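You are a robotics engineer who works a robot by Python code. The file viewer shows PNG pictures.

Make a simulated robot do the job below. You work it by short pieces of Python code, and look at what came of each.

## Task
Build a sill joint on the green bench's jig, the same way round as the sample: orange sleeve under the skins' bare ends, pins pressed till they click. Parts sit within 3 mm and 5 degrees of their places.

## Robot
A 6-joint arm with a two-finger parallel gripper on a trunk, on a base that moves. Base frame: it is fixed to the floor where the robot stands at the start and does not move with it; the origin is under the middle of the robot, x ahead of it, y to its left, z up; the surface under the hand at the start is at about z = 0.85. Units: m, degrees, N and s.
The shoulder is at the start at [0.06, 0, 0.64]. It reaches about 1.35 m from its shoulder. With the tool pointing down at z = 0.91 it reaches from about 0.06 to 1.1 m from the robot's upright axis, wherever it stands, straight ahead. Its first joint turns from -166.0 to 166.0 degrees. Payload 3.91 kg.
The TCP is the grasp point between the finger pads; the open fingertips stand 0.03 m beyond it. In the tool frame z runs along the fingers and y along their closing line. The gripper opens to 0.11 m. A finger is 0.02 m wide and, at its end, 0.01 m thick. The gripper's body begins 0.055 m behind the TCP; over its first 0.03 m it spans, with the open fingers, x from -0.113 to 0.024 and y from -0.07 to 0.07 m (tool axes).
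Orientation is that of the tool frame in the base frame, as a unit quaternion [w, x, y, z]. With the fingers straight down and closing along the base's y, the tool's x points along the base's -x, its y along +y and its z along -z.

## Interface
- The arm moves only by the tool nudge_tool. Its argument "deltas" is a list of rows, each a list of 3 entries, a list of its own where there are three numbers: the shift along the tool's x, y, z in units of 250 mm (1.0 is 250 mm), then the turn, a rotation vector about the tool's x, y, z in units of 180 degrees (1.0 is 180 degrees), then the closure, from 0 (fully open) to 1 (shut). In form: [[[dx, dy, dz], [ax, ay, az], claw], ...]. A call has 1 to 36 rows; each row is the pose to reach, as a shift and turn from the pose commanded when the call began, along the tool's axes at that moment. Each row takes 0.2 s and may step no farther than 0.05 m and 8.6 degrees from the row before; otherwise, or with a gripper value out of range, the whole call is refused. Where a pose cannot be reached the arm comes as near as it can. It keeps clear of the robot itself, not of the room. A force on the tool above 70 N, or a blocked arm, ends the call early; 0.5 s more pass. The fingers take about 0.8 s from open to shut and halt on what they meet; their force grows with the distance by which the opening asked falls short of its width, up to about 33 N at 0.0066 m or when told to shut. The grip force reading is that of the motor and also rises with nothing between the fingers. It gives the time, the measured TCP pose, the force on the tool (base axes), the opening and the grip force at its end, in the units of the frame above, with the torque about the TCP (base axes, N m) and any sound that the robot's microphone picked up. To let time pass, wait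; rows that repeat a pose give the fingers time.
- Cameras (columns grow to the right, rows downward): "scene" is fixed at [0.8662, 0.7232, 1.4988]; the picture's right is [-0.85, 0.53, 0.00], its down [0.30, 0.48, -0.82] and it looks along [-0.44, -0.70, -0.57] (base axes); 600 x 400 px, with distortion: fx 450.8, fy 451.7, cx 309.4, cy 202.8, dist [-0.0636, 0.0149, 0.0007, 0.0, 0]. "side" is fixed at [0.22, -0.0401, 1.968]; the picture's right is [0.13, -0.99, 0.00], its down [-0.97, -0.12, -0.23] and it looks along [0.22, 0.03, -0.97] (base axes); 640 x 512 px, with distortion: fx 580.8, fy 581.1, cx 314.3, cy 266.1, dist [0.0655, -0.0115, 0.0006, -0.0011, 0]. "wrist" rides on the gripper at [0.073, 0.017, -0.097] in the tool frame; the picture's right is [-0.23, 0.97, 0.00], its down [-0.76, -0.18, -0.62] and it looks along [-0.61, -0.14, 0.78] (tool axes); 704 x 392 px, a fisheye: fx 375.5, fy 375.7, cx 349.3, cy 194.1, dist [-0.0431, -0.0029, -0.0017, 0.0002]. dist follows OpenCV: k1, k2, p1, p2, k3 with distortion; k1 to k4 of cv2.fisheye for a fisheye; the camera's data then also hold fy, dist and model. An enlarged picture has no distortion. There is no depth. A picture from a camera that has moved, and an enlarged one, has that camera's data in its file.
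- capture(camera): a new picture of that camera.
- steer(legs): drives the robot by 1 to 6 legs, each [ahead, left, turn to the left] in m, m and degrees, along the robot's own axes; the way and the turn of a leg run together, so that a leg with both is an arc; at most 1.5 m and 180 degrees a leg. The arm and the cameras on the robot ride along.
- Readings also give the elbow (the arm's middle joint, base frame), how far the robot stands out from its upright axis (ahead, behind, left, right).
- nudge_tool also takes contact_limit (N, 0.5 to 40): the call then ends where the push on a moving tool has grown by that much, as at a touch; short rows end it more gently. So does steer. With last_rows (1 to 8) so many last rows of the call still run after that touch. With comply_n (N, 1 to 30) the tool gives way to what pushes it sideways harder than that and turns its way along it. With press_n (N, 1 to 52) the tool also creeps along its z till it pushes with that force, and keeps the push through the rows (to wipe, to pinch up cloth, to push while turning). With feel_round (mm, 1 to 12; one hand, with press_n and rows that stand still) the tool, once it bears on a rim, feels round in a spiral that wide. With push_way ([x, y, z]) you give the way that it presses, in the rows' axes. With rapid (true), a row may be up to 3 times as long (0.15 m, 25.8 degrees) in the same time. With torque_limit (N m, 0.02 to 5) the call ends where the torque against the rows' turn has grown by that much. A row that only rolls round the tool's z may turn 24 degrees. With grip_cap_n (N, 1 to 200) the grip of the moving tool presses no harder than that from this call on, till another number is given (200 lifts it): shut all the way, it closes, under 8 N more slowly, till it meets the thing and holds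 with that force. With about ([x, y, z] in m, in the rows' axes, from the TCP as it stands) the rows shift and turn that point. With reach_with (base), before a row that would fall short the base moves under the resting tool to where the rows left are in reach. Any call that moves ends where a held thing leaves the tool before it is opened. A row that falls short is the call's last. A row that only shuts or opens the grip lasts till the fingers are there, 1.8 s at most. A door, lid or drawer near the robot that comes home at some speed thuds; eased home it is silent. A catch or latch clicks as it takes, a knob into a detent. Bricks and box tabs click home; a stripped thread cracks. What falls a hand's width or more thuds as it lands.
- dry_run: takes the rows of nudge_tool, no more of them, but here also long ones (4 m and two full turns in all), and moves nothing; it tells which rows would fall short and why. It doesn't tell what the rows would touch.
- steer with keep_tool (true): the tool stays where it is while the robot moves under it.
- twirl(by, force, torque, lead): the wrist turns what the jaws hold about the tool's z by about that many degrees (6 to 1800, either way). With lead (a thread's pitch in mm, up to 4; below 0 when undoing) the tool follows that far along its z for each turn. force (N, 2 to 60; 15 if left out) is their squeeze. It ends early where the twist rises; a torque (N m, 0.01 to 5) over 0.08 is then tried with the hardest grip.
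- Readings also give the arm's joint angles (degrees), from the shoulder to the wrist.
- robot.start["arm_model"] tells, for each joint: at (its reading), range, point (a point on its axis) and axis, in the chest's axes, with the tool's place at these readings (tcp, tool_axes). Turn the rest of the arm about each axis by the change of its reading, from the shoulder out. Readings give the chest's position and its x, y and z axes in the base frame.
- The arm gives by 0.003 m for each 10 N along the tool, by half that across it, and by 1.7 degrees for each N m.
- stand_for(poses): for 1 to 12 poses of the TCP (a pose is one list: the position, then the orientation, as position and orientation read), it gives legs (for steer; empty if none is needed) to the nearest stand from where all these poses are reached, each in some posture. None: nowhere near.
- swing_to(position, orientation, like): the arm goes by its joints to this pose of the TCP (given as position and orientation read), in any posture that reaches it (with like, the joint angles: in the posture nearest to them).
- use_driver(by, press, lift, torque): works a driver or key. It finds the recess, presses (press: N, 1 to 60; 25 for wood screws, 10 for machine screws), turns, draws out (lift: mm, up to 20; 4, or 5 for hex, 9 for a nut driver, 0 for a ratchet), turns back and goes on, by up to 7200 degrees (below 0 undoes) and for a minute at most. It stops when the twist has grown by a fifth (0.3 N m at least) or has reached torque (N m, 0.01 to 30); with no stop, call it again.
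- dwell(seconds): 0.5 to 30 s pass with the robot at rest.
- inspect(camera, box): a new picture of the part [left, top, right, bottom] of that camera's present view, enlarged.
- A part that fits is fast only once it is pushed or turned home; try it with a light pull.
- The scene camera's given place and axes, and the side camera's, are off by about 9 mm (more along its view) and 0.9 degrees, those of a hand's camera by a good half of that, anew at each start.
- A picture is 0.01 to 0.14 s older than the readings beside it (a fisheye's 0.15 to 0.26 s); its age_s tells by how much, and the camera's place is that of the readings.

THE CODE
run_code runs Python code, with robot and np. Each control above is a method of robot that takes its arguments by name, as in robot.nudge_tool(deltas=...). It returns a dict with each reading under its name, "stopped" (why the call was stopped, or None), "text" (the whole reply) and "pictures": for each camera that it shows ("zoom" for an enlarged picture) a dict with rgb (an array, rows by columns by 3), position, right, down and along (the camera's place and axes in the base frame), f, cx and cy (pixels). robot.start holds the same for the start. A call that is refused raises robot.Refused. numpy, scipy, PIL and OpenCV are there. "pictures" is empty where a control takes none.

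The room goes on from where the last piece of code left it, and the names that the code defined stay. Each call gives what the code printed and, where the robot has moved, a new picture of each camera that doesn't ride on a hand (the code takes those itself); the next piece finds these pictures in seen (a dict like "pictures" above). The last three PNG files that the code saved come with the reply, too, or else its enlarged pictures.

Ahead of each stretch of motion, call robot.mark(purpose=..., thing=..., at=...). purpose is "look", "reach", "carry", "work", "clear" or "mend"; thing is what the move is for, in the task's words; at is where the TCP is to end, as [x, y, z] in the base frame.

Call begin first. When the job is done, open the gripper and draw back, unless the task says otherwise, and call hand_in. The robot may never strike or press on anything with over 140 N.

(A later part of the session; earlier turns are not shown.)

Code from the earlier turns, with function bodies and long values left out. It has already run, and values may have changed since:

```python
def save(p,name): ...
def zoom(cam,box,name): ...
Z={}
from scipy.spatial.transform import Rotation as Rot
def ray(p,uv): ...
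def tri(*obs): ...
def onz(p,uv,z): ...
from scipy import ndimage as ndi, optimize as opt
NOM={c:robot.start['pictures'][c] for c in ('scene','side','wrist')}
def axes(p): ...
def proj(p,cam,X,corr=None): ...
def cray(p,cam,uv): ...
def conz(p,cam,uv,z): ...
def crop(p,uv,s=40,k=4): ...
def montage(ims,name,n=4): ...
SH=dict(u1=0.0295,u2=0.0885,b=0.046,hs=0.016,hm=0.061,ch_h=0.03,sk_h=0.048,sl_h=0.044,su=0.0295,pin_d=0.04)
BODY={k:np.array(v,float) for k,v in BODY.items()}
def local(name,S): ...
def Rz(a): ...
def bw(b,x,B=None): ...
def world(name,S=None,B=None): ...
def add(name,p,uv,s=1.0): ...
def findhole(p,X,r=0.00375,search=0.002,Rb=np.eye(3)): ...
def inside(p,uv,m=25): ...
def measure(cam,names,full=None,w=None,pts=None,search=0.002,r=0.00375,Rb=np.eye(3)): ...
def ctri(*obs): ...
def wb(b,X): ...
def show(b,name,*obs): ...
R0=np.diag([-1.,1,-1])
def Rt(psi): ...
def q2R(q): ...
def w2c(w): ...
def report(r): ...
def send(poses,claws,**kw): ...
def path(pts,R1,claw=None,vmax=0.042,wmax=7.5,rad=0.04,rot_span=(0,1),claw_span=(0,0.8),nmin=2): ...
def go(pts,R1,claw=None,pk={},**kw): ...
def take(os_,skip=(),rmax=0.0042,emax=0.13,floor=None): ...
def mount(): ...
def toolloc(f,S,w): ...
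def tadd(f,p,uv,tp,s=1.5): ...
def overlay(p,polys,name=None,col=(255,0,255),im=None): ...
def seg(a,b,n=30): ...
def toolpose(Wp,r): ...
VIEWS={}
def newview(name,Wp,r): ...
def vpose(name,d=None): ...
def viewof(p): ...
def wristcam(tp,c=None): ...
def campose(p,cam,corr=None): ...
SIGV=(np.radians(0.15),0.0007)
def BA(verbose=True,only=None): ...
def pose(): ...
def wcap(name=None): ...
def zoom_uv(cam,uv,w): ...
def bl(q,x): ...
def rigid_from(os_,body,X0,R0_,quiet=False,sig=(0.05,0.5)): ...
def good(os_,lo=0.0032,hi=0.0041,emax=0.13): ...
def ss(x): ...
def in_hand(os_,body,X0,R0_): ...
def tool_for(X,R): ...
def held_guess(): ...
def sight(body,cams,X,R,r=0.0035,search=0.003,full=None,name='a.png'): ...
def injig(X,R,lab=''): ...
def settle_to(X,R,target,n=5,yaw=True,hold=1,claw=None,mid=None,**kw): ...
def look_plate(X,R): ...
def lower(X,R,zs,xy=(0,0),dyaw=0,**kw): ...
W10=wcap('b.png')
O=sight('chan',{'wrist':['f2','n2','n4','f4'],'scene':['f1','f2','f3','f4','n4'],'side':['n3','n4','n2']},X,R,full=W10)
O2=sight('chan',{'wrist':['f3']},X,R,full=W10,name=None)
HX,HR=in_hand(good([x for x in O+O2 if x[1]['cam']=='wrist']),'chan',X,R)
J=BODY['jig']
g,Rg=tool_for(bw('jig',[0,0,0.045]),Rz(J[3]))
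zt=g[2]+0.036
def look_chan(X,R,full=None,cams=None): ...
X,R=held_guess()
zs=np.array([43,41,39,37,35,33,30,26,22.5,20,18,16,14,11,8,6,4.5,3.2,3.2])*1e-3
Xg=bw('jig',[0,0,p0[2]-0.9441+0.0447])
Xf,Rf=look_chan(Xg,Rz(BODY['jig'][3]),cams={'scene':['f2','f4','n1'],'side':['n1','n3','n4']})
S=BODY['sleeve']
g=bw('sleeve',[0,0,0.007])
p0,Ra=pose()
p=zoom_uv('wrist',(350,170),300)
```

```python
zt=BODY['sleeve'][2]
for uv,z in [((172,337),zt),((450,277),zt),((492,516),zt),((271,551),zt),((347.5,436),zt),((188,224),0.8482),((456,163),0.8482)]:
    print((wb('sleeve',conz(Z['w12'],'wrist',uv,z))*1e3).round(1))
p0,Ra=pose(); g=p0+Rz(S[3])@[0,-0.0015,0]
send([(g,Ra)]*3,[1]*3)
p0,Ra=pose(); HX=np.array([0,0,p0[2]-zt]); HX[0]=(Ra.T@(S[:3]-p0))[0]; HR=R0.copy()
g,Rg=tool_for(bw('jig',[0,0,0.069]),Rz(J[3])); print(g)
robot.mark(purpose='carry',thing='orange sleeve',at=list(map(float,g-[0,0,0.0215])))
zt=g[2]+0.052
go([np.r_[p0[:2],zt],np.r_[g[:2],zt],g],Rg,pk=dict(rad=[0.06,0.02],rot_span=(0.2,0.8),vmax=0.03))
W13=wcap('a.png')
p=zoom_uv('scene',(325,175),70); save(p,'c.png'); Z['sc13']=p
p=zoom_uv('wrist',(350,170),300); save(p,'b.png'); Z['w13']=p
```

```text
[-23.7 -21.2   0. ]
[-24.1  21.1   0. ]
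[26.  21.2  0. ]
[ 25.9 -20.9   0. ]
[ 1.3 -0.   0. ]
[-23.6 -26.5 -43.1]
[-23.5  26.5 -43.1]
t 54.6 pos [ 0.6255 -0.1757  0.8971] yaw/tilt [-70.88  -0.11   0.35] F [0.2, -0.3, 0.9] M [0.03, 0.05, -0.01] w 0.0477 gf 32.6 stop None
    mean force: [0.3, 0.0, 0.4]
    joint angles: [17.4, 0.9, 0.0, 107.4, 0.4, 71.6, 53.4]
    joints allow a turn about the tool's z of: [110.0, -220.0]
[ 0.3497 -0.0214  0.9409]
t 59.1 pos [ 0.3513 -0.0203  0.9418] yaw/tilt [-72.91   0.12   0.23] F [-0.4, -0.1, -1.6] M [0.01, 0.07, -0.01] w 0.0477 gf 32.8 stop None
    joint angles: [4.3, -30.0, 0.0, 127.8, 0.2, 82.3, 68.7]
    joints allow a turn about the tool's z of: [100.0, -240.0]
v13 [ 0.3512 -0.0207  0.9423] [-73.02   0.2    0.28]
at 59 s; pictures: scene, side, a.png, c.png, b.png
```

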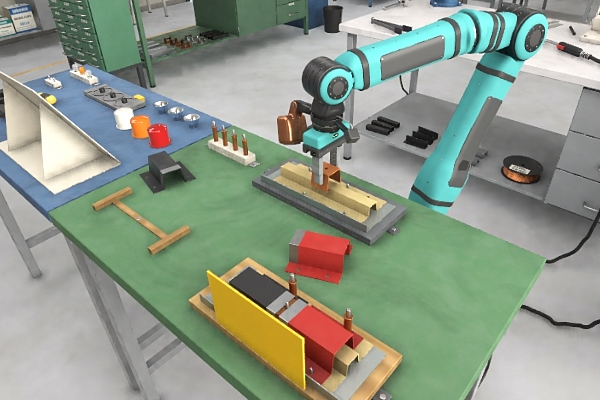

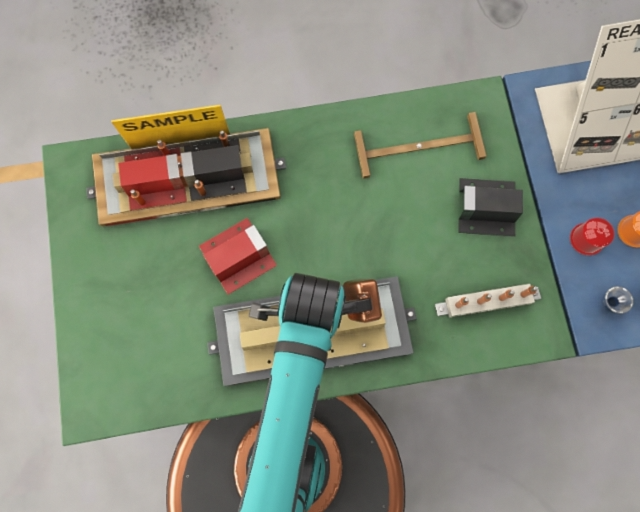

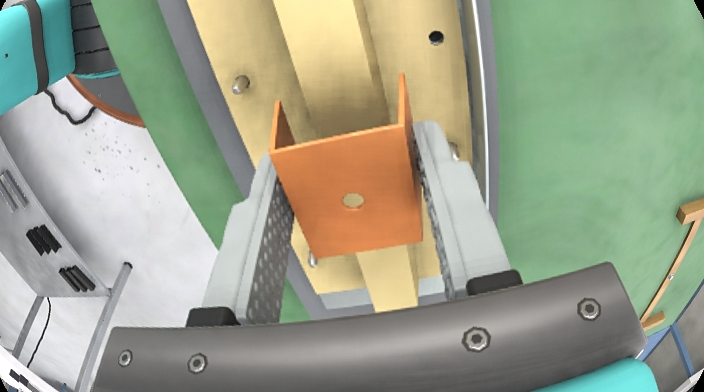

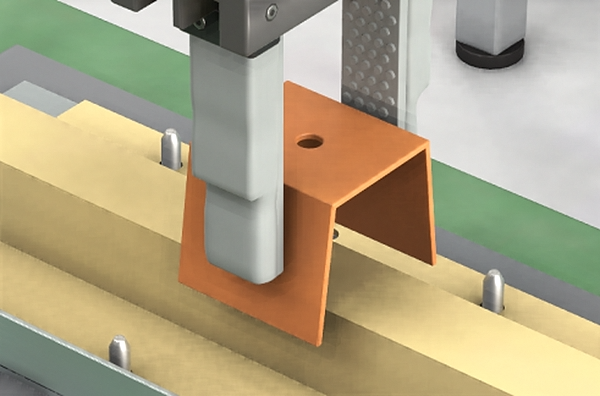

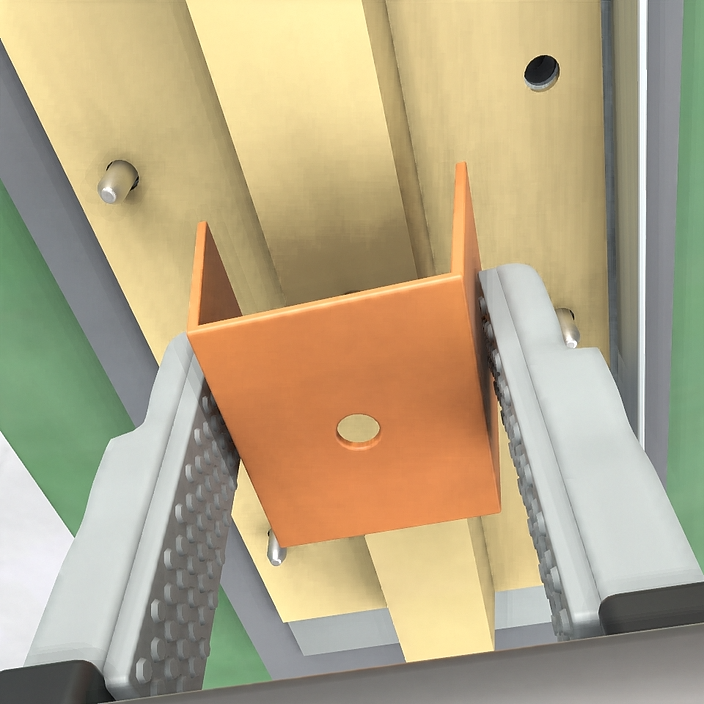

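```python
def joint(view,static,part,tool,X0,R0_,sigR=0.1):
    """static: (pic,uv,Xworld,sig) ; part: (pic,uv,Xlocal,sig) ; tool: (pic,uv,Xtool,sig)"""
    def dc(p,uv): return axes(p).T@ray(p,uv)[1]
    A=[(k,p,dc(p,uv),np.array(X,float),s) for k,L in (('s',static),('p',part),('t',tool)) for p,uv,X,s in L]
    def f(x,raw=False):
        tp=vpose(view,x[:6]); Rp=Rot.from_rotvec(x[6:9]).as_matrix()@R0_; r=[]; rr=[]
        for k,p,d,X,s in A:
            W=X if k=='s' else Rp@X+X0+x[9:] if k=='p' else tp[1]@X+tp[0]
            Rc,t=wristcam(tp) if p['cam']=='wrist' else campose(p,p['cam'])
            q=Rc.T@(W-t); e=q-(q@d)*d; r.append(e/s); rr.append(np.linalg.norm(e))
        if raw: return np.array(rr)
        return np.concatenate(r+[x[:3]/SIGV[0],x[3:6]/0.001,x[6:9]/sigR,x[9:]/0.02])
    s=opt.least_squares(f,np.zeros(12),x_scale=1e-3,loss='soft_l1',f_scale=2)
    VIEWS[view]['d']=s.x[:6]; X=X0+s.x[9:]; R=Rot.from_rotvec(s.x[6:9]).as_matrix()@R0_
    sd=np.sqrt(np.diag(np.linalg.inv(s.jac.T@s.jac)))
    print('res mm',(f(s.x,True)*1e3).round(2),'tool corr',np.degrees(s.x[:3]).round(2),(s.x[3:6]*1e3).round(1),'sd part',(sd[9:]*1e3).round(2))
    injig(X,R,'part'); return X,R
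w,sc=Z['w13'],Z['sc13']
st=[(w,(110,196),world('jig.n2s'),2e-4),(w,(572,343),world('jig.f3s'),2e-4),(w,(277,562),world('jig.n4s'),2e-4)]
pt=[(w,(188,332),[-.025,-.0211,0],2e-4),(w,(462,274),[-.025,.0211,0],2e-4),(w,(500.5,512),[.025,.0211,0],2e-4),(w,(281,547),[.025,-.0211,0],2e-4),(w,(358.5,432),[0,0,0],2e-4),
    (w,(200,222),[-.025,-.0263,-.043],3e-4),(w,(466,162),[-.025,.0263,-.043],3e-4),
    (sc,(309.5,141.5),[0,0,0],1.5e-4),(sc,(332,206),[-.025,.0211,0],3e-4),(sc,(430,141),[-.025,-.0211,0],3e-4),(sc,(287,80),[.025,-.0211,0],3e-4),(sc,(317,346),[-.025,.0263,-.043],3e-4),(sc,(179,282),[.025,.0263,-.043],3e-4)]
X,R=held_guess(); injig(X,R,'guess')
Xf,Rf=joint('v13',st,pt,[],X,R)
```

```text
guess in jig mm [-0.32  1.58 70.31] yaw,pitch,roll [ 0.03  0.32 -0.11]
res mm [0.19 0.59 0.16 0.02 0.18 0.16 0.15 0.32 0.18 0.49 0.19 0.14 0.09 0.22 0.38 0.69] tool corr [-0.27 -0.04 -0.01] [-1.4  0.1 -0.1] sd part [0.18 0.26 0.23]
part in jig mm [ 0.35  0.08 69.51] yaw,pitch,roll [-0.14 -0.52 -0.18]
at 59 s; pictures: none, as the robot has not moved
```

```python
zs=np.array([67.5,65,63,61,59,57,54,51,49,47.5,46.3,46.3])*1e-3
lower(Xf,Rf,zs,dyaw=0.1,contact_limit=5)
W14=wcap()
p=zoom_uv('scene',(325,180),70); save(p,'c.png'); Z['sc14']=p
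p=zoom_uv('wrist',(350,170),300); save(p,'b.png'); Z['w14']=p
X,R=held_guess(); injig(X,R,'guess')
```

```text
t 62.1 pos [ 0.3494 -0.0209  0.9198] yaw/tilt [-72.91   0.12   0.23] F [-0.8, -0.7, -0.5] M [-0.01, 0.01, -0.04] w 0.0477 gf 32.5 stop stopped in row 12: the force on the tool changed by as much as was asked; the commanded pose now lies on the row's line, as far along as the tool got
    joint angles: [4.3, -29.9, 0.0, 130.2, 0.2, 79.9, 68.6]
    joints allow a turn about the tool's z of: [100.0, -240.0]
    stopped in row 12: the force on the tool changed by as much as was asked; the commanded pose now lies on the row's line, as far along as the tool got
v14 [ 0.3503 -0.0216  0.9195] [-72.97   0.14   0.26]
guess in jig mm [ 0.32  0.53 47.52] yaw,pitch,roll [ 0.08  0.29 -0.06]
at 62 s; pictures: scene, side, c.png, b.png
```

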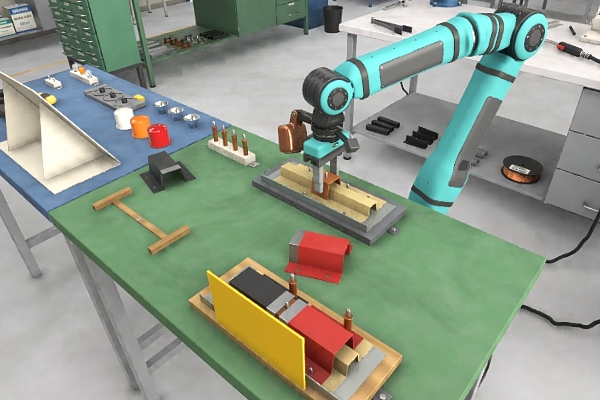

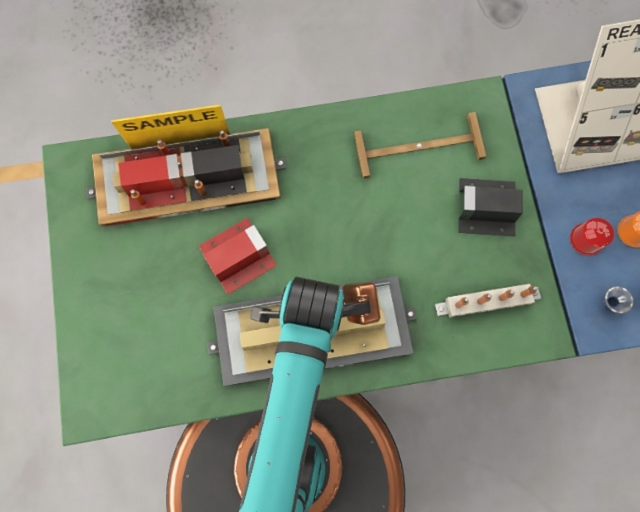

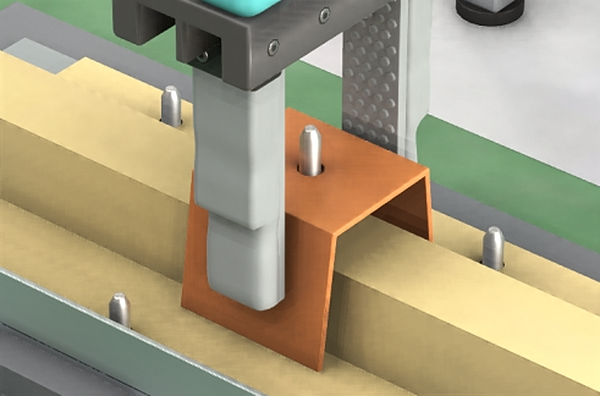

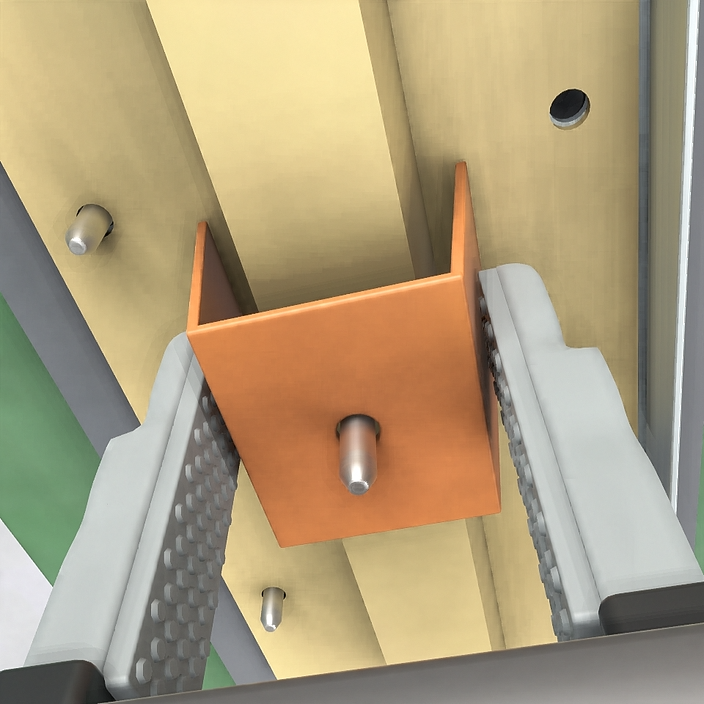

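```python
p0,Ra=pose()
robot.mark(purpose='clear',thing='orange sleeve',at=list(map(float,p0+[0,0,0.06])))
send([(p0,Ra)],[w2c(0.066)])
B=BODY['red']; g=bw('red',[0,0,0.047])
robot.mark(purpose='reach',thing='red skin',at=list(map(float,g)))
p0,Ra=pose()
go([p0+[0,0,0.065],g+[0,0,0.075],g],Rt(B[3]),w2c(0.08),pk=dict(rad=[0.02,0.035],rot_span=(0.2,0.75),claw_span=(0.15,0.6),vmax=0.035))
W15=wcap('a.png')
O=sight('red',{'wrist':['f1','n1','f2','n2']},B[:3],Rz(B[3]),r=0.0039,full=W15,name='b.png')
for n,p,uv,rad,e in O: print(n,((wb('red',conz(p,p['cam'],uv,B[2]))-local(n,SH))*1e3).round(2))
print((wb('red',pose()[0])*1e3).round(1))
```

```text
t 62.8 pos [ 0.349  -0.0212  0.9195] yaw/tilt [-72.91   0.12   0.23] F [0.0, 0.9, -0.3] M [-0.01, -0.01, -0.04] w 0.0655 gf 0.1 stop None
    mean force: [-0.09, -0.02, -0.16]
    joint angles: [4.4, -29.9, 0.0, 130.2, 0.2, 79.9, 68.6]
    joints allow a turn about the tool's z of: [100.0, -240.0]
t 65.7 pos [0.4825 0.1449 0.8962] yaw/tilt [-50.67   0.05   0.15] F [0.1, -0.6, 0.3] M [0.03, 0.0, 0.03] w 0.0794 gf 0.1 stop None
    joint angles: [-18.9, -13.3, 0.0, 121.1, 0.0, 72.1, 69.6]
    joints allow a turn about the tool's z of: [100.0, -240.0]
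v15 [0.482  0.1443 0.8969] [-50.65   0.05   0.09]
red.f1 [0.35 0.17 0.  ]
red.n1 [0.6  0.15 0.  ]
red.f2 [0.38 0.18 0.  ]
red.n2 [ 0.06 -0.61  0.  ]
[ 1.8  2.3 46.8]
at 66 s; pictures: scene, side, a.png, b.png
```

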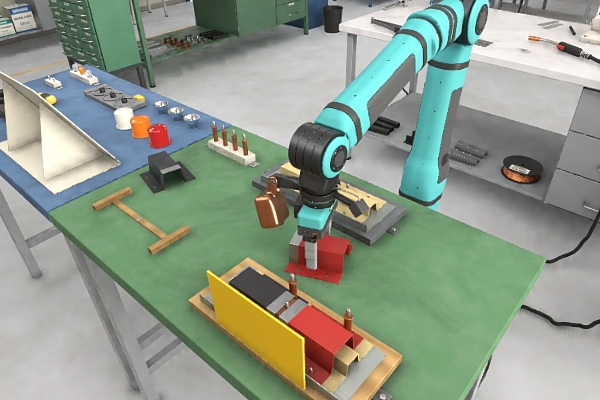

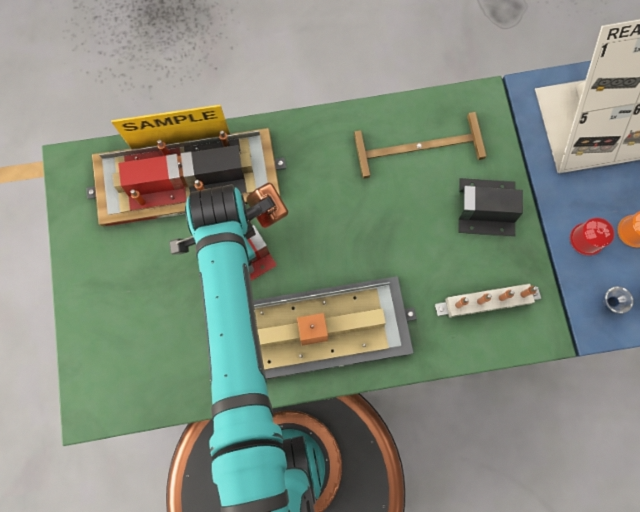

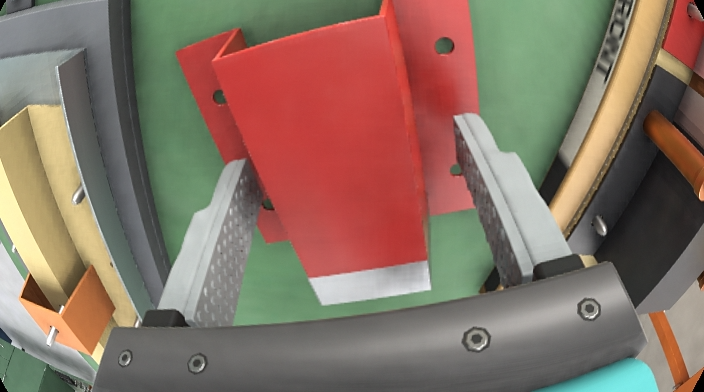

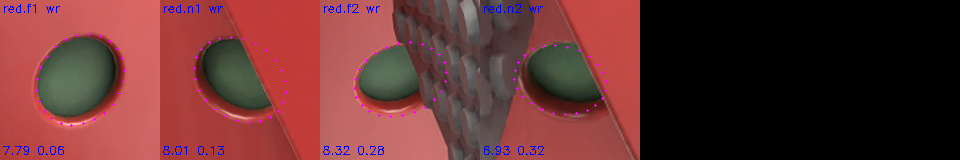

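```python
p0,Ra=pose(); g=p0+Rz(B[3])@[0,-0.0013,0]
send([(g,Ra)]*3,[1]*3)
p0,Ra=pose(); HX=Ra.T@(B[:3]-p0); HX[1]=0; HR=R0.copy(); print(HX)
g,Rg=tool_for(bw('jig',[-0.061,0,0.028]),Rz(J[3])); print(g)
robot.mark(purpose='carry',thing='red skin',at=list(map(float,g-[0,0,0.022])))
zt=g[2]+0.042
go([np.r_[p0[:2],zt],np.r_[g[:2],zt],g],Rg,pk=dict(rad=[0.04,0.018],rot_span=(0.15,0.72),vmax=0.02))
W16=wcap('a.png')
X,R=held_guess(); injig(X,R,'guess')
O=sight('red',{'wrist':['f1','n1','f2'],'scene':['f1','f2'],'side':['n1','f1']},X,R,r=0.0039,full=W16,name='b.png')
p=zoom_uv('scene',(345,190),90); save(p,'c.png'); Z['sc16']=p
```

```text
t 66.7 pos [0.48   0.142  0.8977] yaw/tilt [-50.67   0.1    0.05] F [-0.3, 0.3, 0.2] M [-0.08, 0.03, -0.03] w 0.0549 gf 33.0 stop None
    mean force: [0.19, 0.43, 0.68]
    joint angles: [-18.8, -13.4, 0.0, 121.2, 0.1, 72.2, 69.5]
    joints allow a turn about the tool's z of: [100.0, -240.0]
[0.0021 0.     0.0475]
[0.3329 0.0336 0.9417]
t 70.5 pos [0.3326 0.0341 0.9398] yaw/tilt [-73.33  -0.18   0.44] F [-0.8, 0.1, -3.5] M [-0.01, 0.01, 0.0] w 0.0549 gf 33.1 stop None
    joint angles: [-7.0, -32.0, 0.0, 129.1, 0.4, 82.8, 80.3]
    joints allow a turn about the tool's z of: [90.0, -250.0]
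v16 [0.3325 0.0344 0.9404] [-73.24  -0.18   0.44]
guess in jig mm [-62.17   0.04  26.75] yaw,pitch,roll [-0.19  0.37  0.3 ]
at 71 s; pictures: scene, side, a.png, b.png, c.png
```

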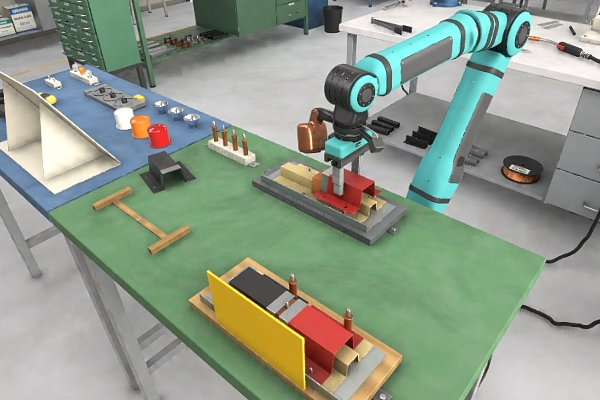

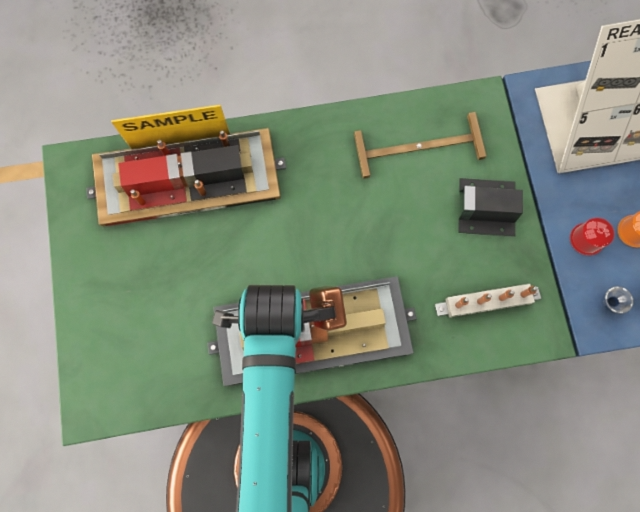

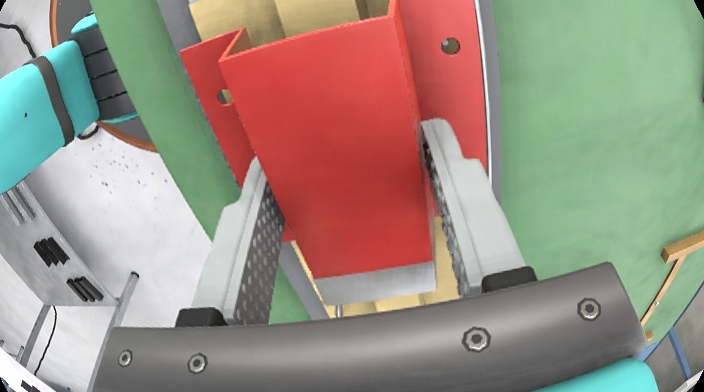

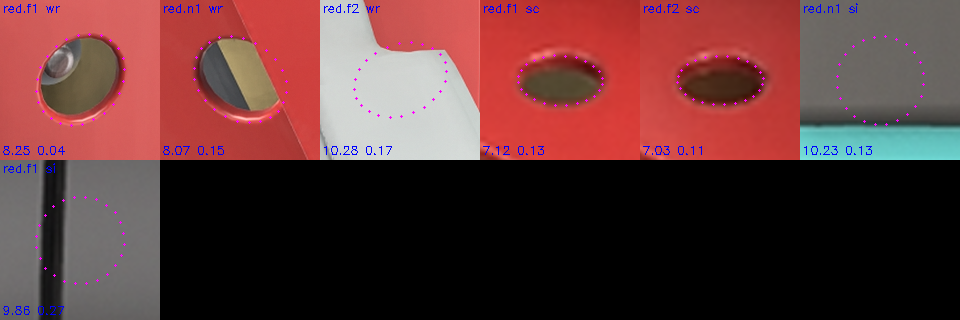

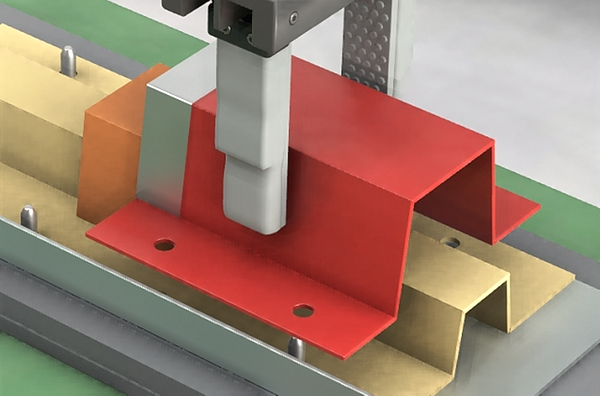

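```python
Z['w16a']=zoom_uv('wrist',(330,160),330); save(Z['w16a'],'a.png')
Z['sd16']=zoom_uv('side',(305,345),60); save(Z['sd16'],'b.png')
Z['w16b']=zoom_uv('wrist',(451,46),50); save(Z['w16b'],'c.png')
```

```text
at 71 s; pictures: a.png, b.png, c.png
```

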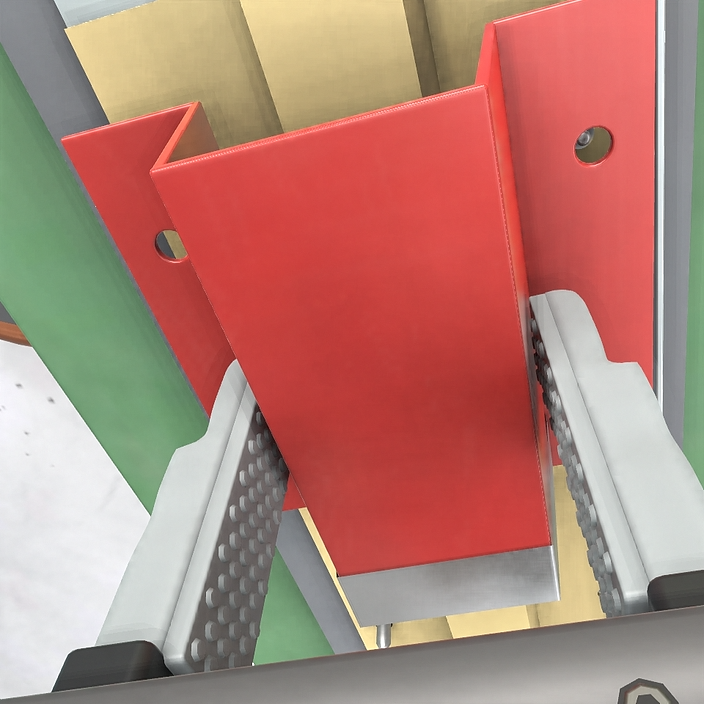

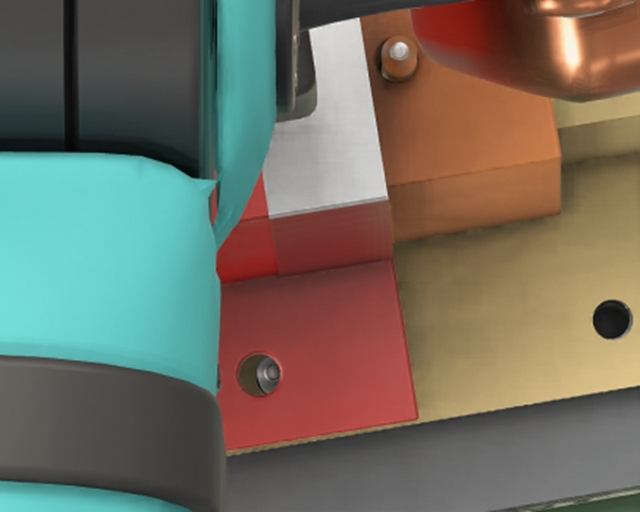

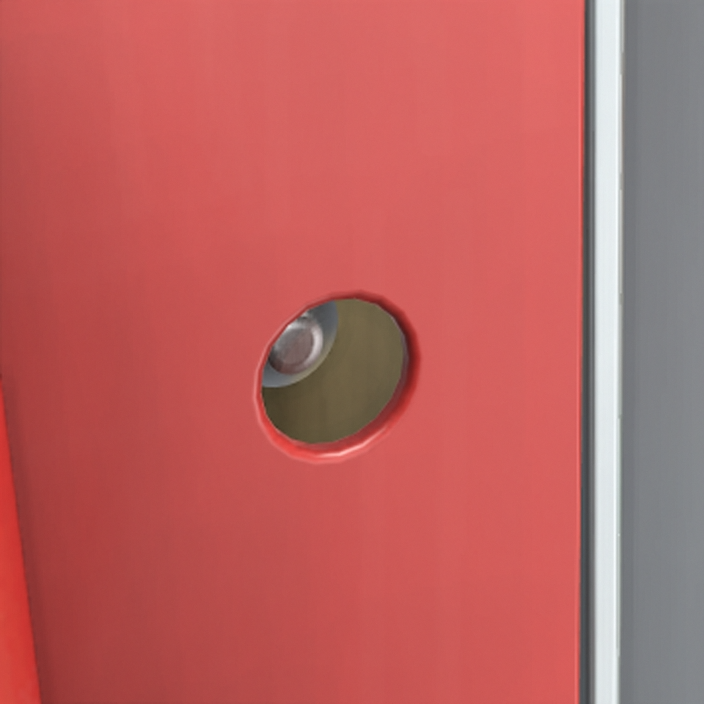

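```python
wa,wb_,sd,sc=Z['w16a'],Z['w16b'],Z['sd16'],Z['sc16']
st=[(wb_,(296,346),world('jig.f1s'),1e-4),(wa,(383,644),world('jig.n4s'),4e-4)]
pt=[(wb_,(338,376),[-.03,.046,0],1e-4),(wa,(151,172),[-.056,-.0238,.044],3e-4),(wa,(487,86),[-.056,.0238,.044],3e-4),(wa,(556,599),[.056,.0238,.044],4e-4),(wa,(358,626),[.056,-.0238,.044],4e-4),(wa,(62,140),[-.056,-.058,0],3e-4),
    (sd,(259.5,374.5),[.03,-.046,0],1e-4),(sd,(418,418),[.056,-.058,0],2e-4),(sd,(388,199),[.056,-.0238,.044],3e-4),
    (sc,(164.5,244.5),[.03,.046,0],1.5e-4),(sc,(303,310.5),[-.03,.046,0],1.5e-4),(sc,(411,203),[-.056,.0238,.044],3e-4),(sc,(495,141),[-.056,-.0238,.044],3e-4),(sc,(148,84),[.056,.0238,.044],3e-4),(sc,(541,205),[-.056,-.058,0],3e-4),(sc,(344,357),[-.056,.058,0],3e-4)]
Xf,Rf=joint('v16',st,pt,[],X,R)
```

```text
res mm [0.14 1.98 0.2  0.18 0.08 0.62 1.2  0.43 0.16 0.26 0.32 0.18 0.16 0.74 0.21 0.09 0.16 0.17] tool corr [-0.43  0.04  0.  ] [-0.9  1.3 -0.5] sd part [0.08 0.08 0.15]
part in jig mm [-61.96  -0.67  26.69] yaw,pitch,roll [-0.45  0.1   0.29]
at 71 s; pictures: none, as the robot has not moved
```

```python
zs=np.array([26,24,22,20,18.5,17,15,13,10.5,8,6.5,5.2,5.2])*1e-3
lower(Xf,Rf,zs,xy=(-0.0601,0),dyaw=0.45,contact_limit=6)
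W17=wcap()
X,R=held_guess(); injig(X,R,'guess')
p=zoom_uv('scene',(345,195),90); save(p,'c.png')
p=zoom_uv('side',(305,345),60); save(p,'b.png')
p=zoom_uv('wrist',(440,60),90); save(p,'a.png')
```

```text
t 73.3 pos [0.332  0.0346 0.9183] yaw/tilt [-72.75  -0.14   0.18] F [-0.9, -0.6, -3.2] M [-0.01, 0.04, 0.01] w 0.0549 gf 32.7 stop None
    joint angles: [-6.9, -31.8, 0.0, 131.1, 0.2, 80.5, 79.7]
    joints allow a turn about the tool's z of: [90.0, -250.0]
v17 [0.3325 0.0343 0.9189] [-72.9   -0.09   0.32]
guess in jig mm [-62.01  -0.1    5.27] yaw,pitch,roll [0.15 0.28 0.18]
at 73 s; pictures: scene, side, c.png, b.png, a.png
```

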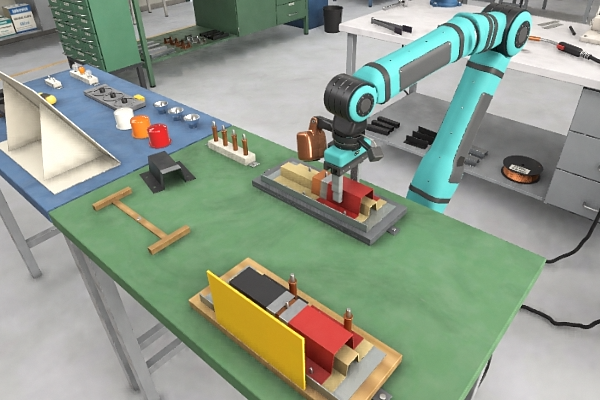

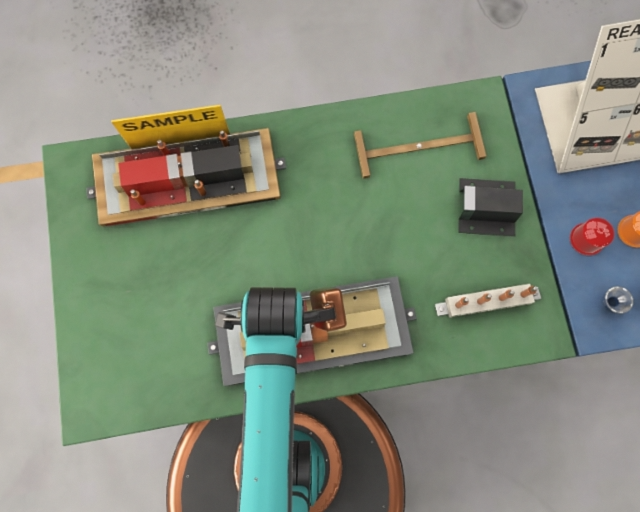

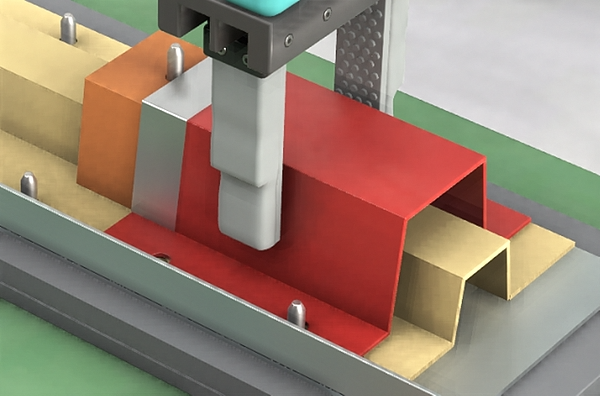

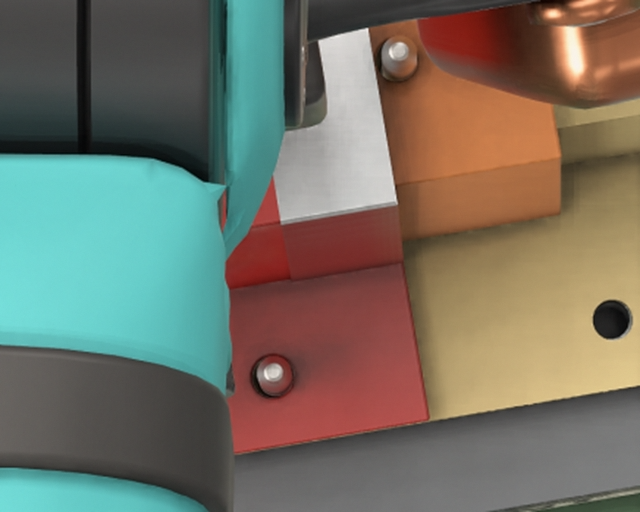

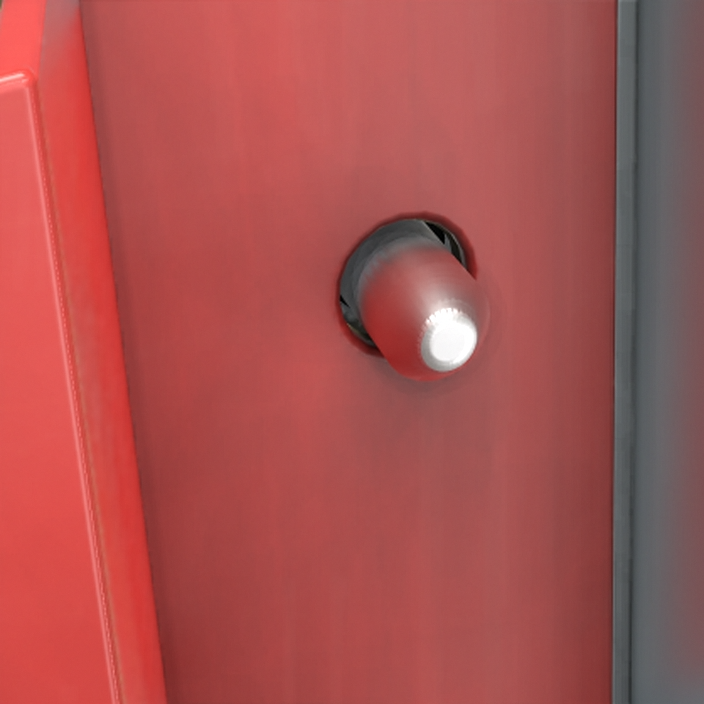

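```python
sc0=dict(NOM['scene'],cam='scene'); sd0=dict(NOM['side'],cam='side')
print('top',ctri((sc0,(40,96)),(sd0,(603,25))))
print('base far',ctri((sc0,(53,193)),(sd0,(537,89))))
print('base near',ctri((sc0,(121,163)),(sd0,(560,172))))
print('red lamp',conz(sd0,'side',(592,236),0.89))
```

```text
top (array([ 0.8739, -0.433 ,  1.1051]), np.float64(0.00914896252310115))
base far (array([ 0.9167, -0.425 ,  0.8507]), np.float64(0.0011190427047538531))
base near (array([ 0.7331, -0.478 ,  0.8525]), np.float64(0.0018998551166300184))
red lamp [ 0.5947 -0.5289  0.89  ]
at 73 s; pictures: none, as the robot has not moved
```

```python
p0,Ra=pose()
robot.mark(purpose='clear',thing='red skin',at=list(map(float,p0+[0,0,0.06])))
send([(p0-[0,0,0.0007],Ra),(p0-[0,0,0.0007],Ra)],[1,w2c(0.068)])
B=BODY['blk']; g=bw('blk',[0,0,0.048])
robot.mark(purpose='reach',thing='black skin',at=list(map(float,g)))
p0,Ra=pose()
go([p0+[0,0,0.068],g+[0,0,0.078],g],Rt(B[3]),w2c(0.08),pk=dict(rad=[0.022,0.04],rot_span=(0.15,0.75),claw_span=(0.15,0.6),vmax=0.04))
W18=wcap('a.png')
O=sight('blk',{'wrist':['f1','n1','f2','n2']},B[:3],Rz(B[3]),r=0.0039,full=W18,name='b.png')
for n,p,uv,rad,e in O: print(n,((wb('blk',conz(p,p['cam'],uv,B[2]))-local(n,SH))*1e3).round(2))
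print((wb('blk',pose()[0])*1e3).round(1))
p=zoom_uv('side',(290,335),130); save(p,'c.png')
```

```text
t 74.0 pos [0.3327 0.0351 0.9195] yaw/tilt [-72.75  -0.14   0.18] F [-0.1, -0.6, 0.0] M [-0.02, -0.05, -0.02] w 0.0679 gf 0.0 stop None
    joint angles: [-7.0, -31.8, 0.0, 131.2, 0.2, 80.5, 79.8]
    joints allow a turn about the tool's z of: [90.0, -250.0]
t 78.8 pos [ 0.6432 -0.3407  0.8982] yaw/tilt [-86.6    0.08  -0.08] F [-0.4, -0.3, 0.2] M [-0.03, -0.01, 0.03] w 0.0797 gf 0.1 stop None
    joint angles: [30.3, 8.6, 0.0, 98.1, -0.1, 73.2, 56.4]
    joints allow a turn about the tool's z of: [110.0, -230.0]
v18 [ 0.6429 -0.3413  0.8983] [-86.63  -0.05  -0.1 ]
blk.f1 [0.44 1.12 0.  ]
blk.n1 [0.69 0.26 0.  ]
blk.f2 [0.84 1.81 0.  ]
blk.n2 [0.68 0.73 0.  ]
[ 2.  -0.8 48.1]
at 79 s; pictures: scene, side, a.png, b.png, c.png
```

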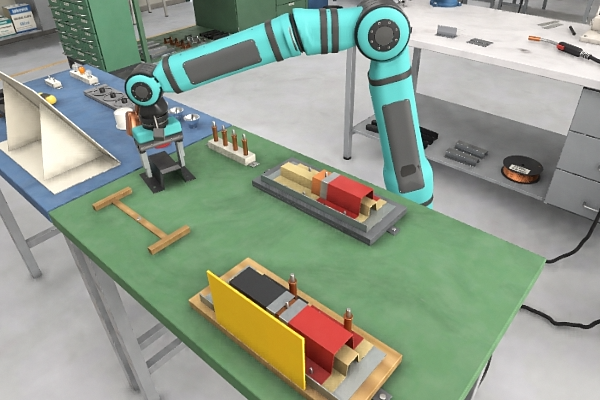

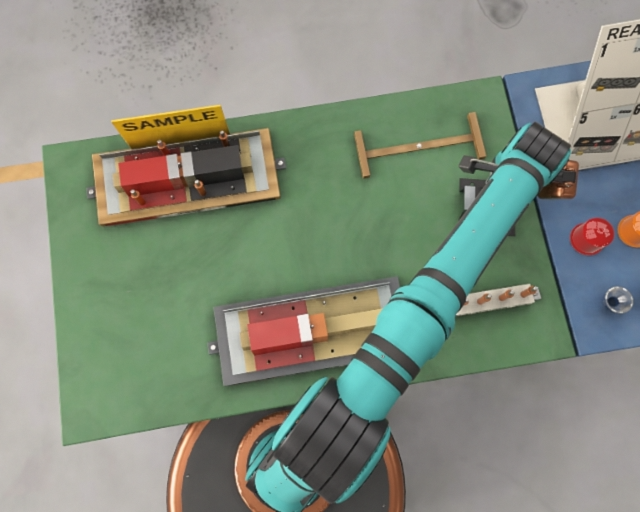

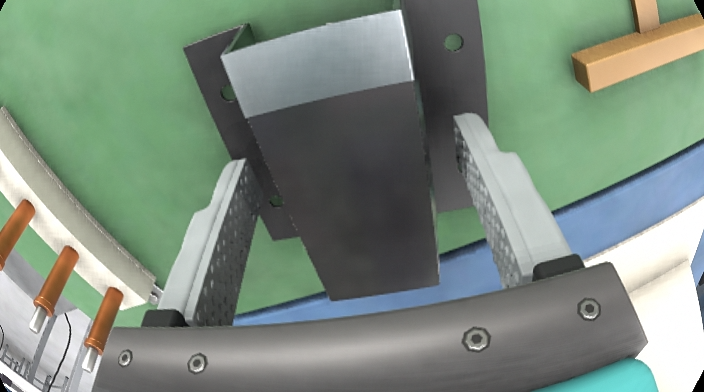

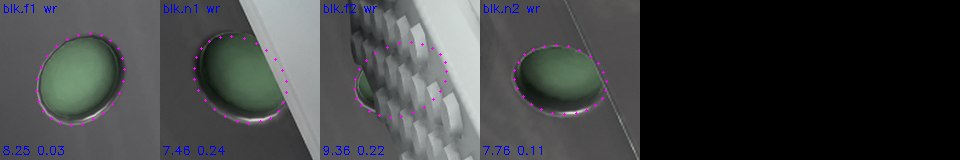

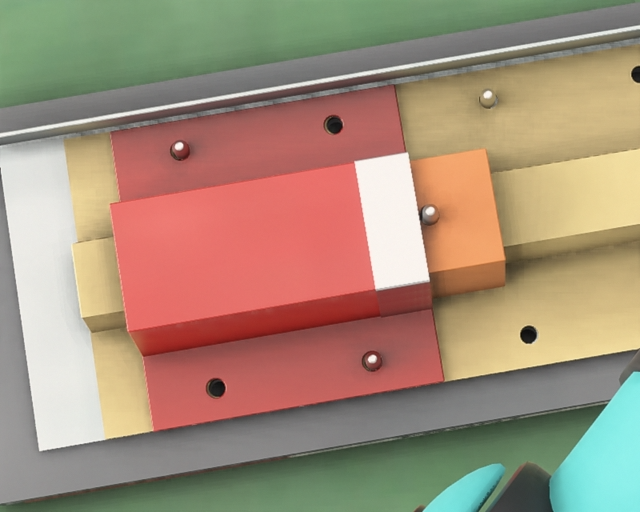

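```python
p0,Ra=pose(); g=p0+Rz(B[3])@[0,0.0012,0]
send([(g,Ra)]*3,[1]*3)
HX=np.array([0.0014,0,pose()[0][2]-B[2]]); HR=R0.copy(); p0,Ra=pose(); print(HX)
g,Rg=tool_for(bw('jig',[0.0615,0,0.029]),Rz(J[3])); print(g)
robot.mark(purpose='carry',thing='black skin',at=list(map(float,g-[0,0,0.023])))
zt=g[2]+0.045
go([np.r_[p0[:2],zt],np.r_[g[:2],zt],g],Rg,pk=dict(rad=[0.045,0.018],rot_span=(0.15,0.72),vmax=0.027))
W19=wcap('a.png')
X,R=held_guess(); injig(X,R,'guess')
Z['sc19']=zoom_uv('scene',(305,170),90); save(Z['sc19'],'c.png')
Z['w19a']=zoom_uv('wrist',(330,160),330); save(Z['w19a'],'a.png')
Z['sd19']=zoom_uv('side',(345,335),90); save(Z['sd19'],'b.png')
```

```text
t 79.7 pos [ 0.6452 -0.3407  0.8984] yaw/tilt [-86.6    0.08   0.08] F [-1.8, 2.4, 5.6] M [0.2, -0.37, 0.13] w 0.0547 gf 33.0 stop None
    mean force: [-0.55, 0.24, 1.72]
    joint angles: [30.3, 8.7, 0.0, 98.0, 0.0, 73.2, 56.4]
    joints allow a turn about the tool's z of: [110.0, -230.0]
[0.0014 0.     0.0482]
[ 0.3684 -0.0829  0.9434]
t 84.9 pos [ 0.3681 -0.0827  0.9419] yaw/tilt [-73.33   0.09   0.07] F [0.1, 0.6, -3.9] M [0.03, 0.02, 0.0] w 0.0547 gf 32.9 stop None
    joint angles: [15.1, -27.2, 0.0, 126.1, 0.1, 81.1, 58.1]
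    joints allow a turn about the tool's z of: [110.0, -230.0]
v19 [ 0.3673 -0.0826  0.9429] [-73.2    0.08   0.03]
guess in jig mm [60.91 -1.04 28.52] yaw,pitch,roll [-0.15  0.05 -0.07]
at 85 s; pictures: scene, side, c.png, a.png, b.png
```

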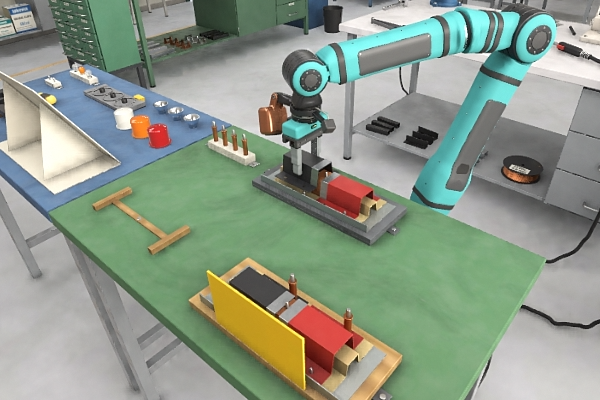

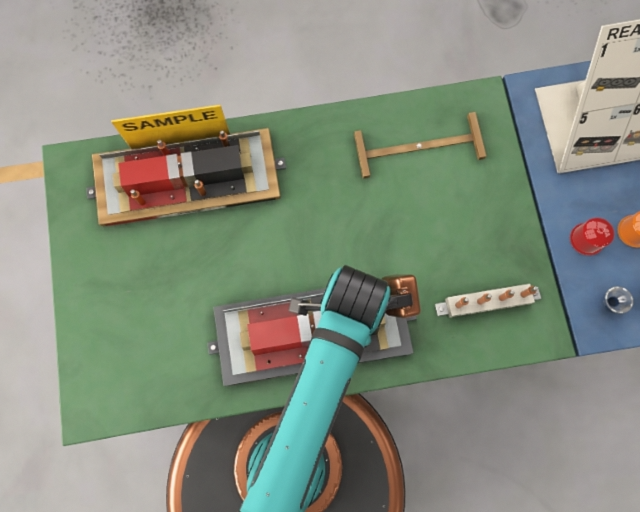

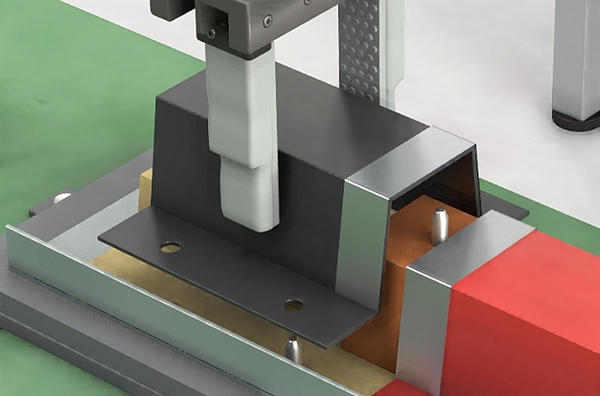

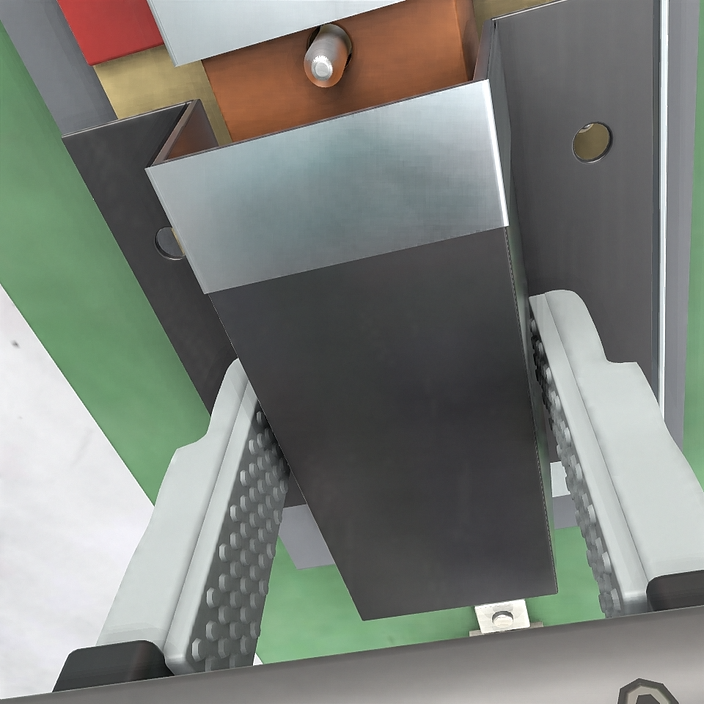

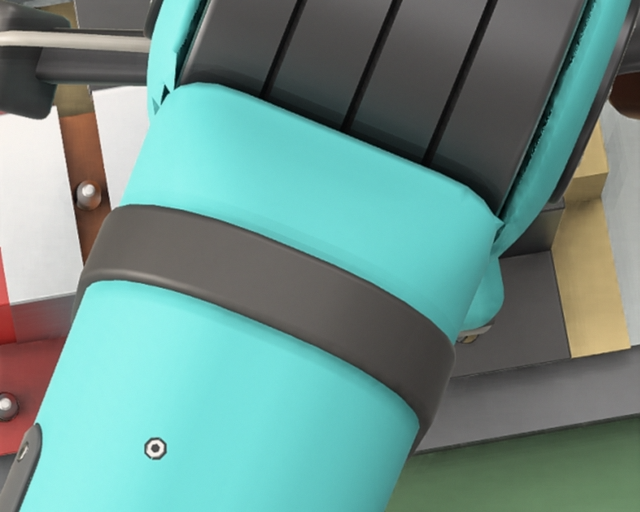

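```python
wa,sd,sc=Z['w19a'],Z['sd19'],Z['sc19']
st=[(wa,(322,67.5),world('jig.m'),1.5e-4)]
pt=[(wa,(591.5,142),[-.03,.046,0],1.5e-4),(wa,(147,170),[-.056,-.0238,.044],3e-4),(wa,(489,79),[-.056,.0238,.044],3e-4),(wa,(557,593),[.056,.0238,.044],4e-4),(wa,(364,620),[.056,-.0238,.044],4e-4),(wa,(62,138),[-.056,-.058,0],3e-4),
    (sd,(571,357),[.056,-.058,0],2e-4),(sd,(93,91),[-.056,.0238,.044],3e-4),
    (sc,(170.5,247),[.03,.046,0],1.5e-4),(sc,(293.5,305),[-.03,.046,0],1.5e-4),(sc,(389,199),[-.056,.0238,.044],3e-4),(sc,(476,143),[-.056,-.0238,.044],3e-4),(sc,(156,96),[.056,.0238,.044],3e-4),(sc,(529,211),[-.056,-.058,0],3e-4),(sc,(327,346),[-.056,.058,0],3e-4),(sc,(98,237),[.056,.058,0],3e-4)]
Xf,Rf=joint('v19',st,pt,[],X,R)
```

```text
res mm [0.2  0.2  0.62 0.54 0.34 0.04 0.21 0.12 0.63 0.04 0.06 0.28 0.6  0.43 0.54 0.03 0.48] tool corr [-0.02 -0.09 -0.01] [-0.9  0.5  0.5] sd part [0.11 0.14 0.18]
part in jig mm [60.48 -1.56 29.53] yaw,pitch,roll [-0.11  0.14  0.06]
at 85 s; pictures: none, as the robot has not moved
```

```python
zs=np.array([28,25.5,23,20.5,18.5,17,15,13,10.5,8,6.3,5,5])*1e-3
lower(Xf,Rf,zs,xy=(0.0602,0),dyaw=0.1,contact_limit=6)
W20=wcap()
X,R=held_guess(); injig(X,R,'guess')
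p=zoom_uv('scene',(308,180),90); save(p,'c.png')
p=zoom_uv('wrist',(330,160),330); save(p,'a.png')
```

```text
t 87.7 pos [ 0.371  -0.0821  0.9211] yaw/tilt [-73.01   0.41   0.02] F [-2.7, -0.8, -3.6] M [-0.11, 0.15, 0.09] w 0.0547 gf 33.1 stop stopped in row 12: the force on the tool changed by as much as was asked; the commanded pose now lies on the row's line, as far along as the tool got
    joint angles: [14.7, -26.6, 0.0, 128.1, -0.2, 78.9, 58.3]
    joints allow a turn about the tool's z of: [110.0, -230.0]
    stopped in row 12: the force on the tool changed by as much as was asked; the commanded pose now lies on the row's line, as far along as the tool got
v20 [ 0.3699 -0.0822  0.9217] [-72.98   0.33  -0.  ]
guess in jig mm [61.22  1.35  7.39] yaw,pitch,roll [ 0.07  0.09 -0.31]
at 88 s; pictures: scene, side, c.png, a.png
```

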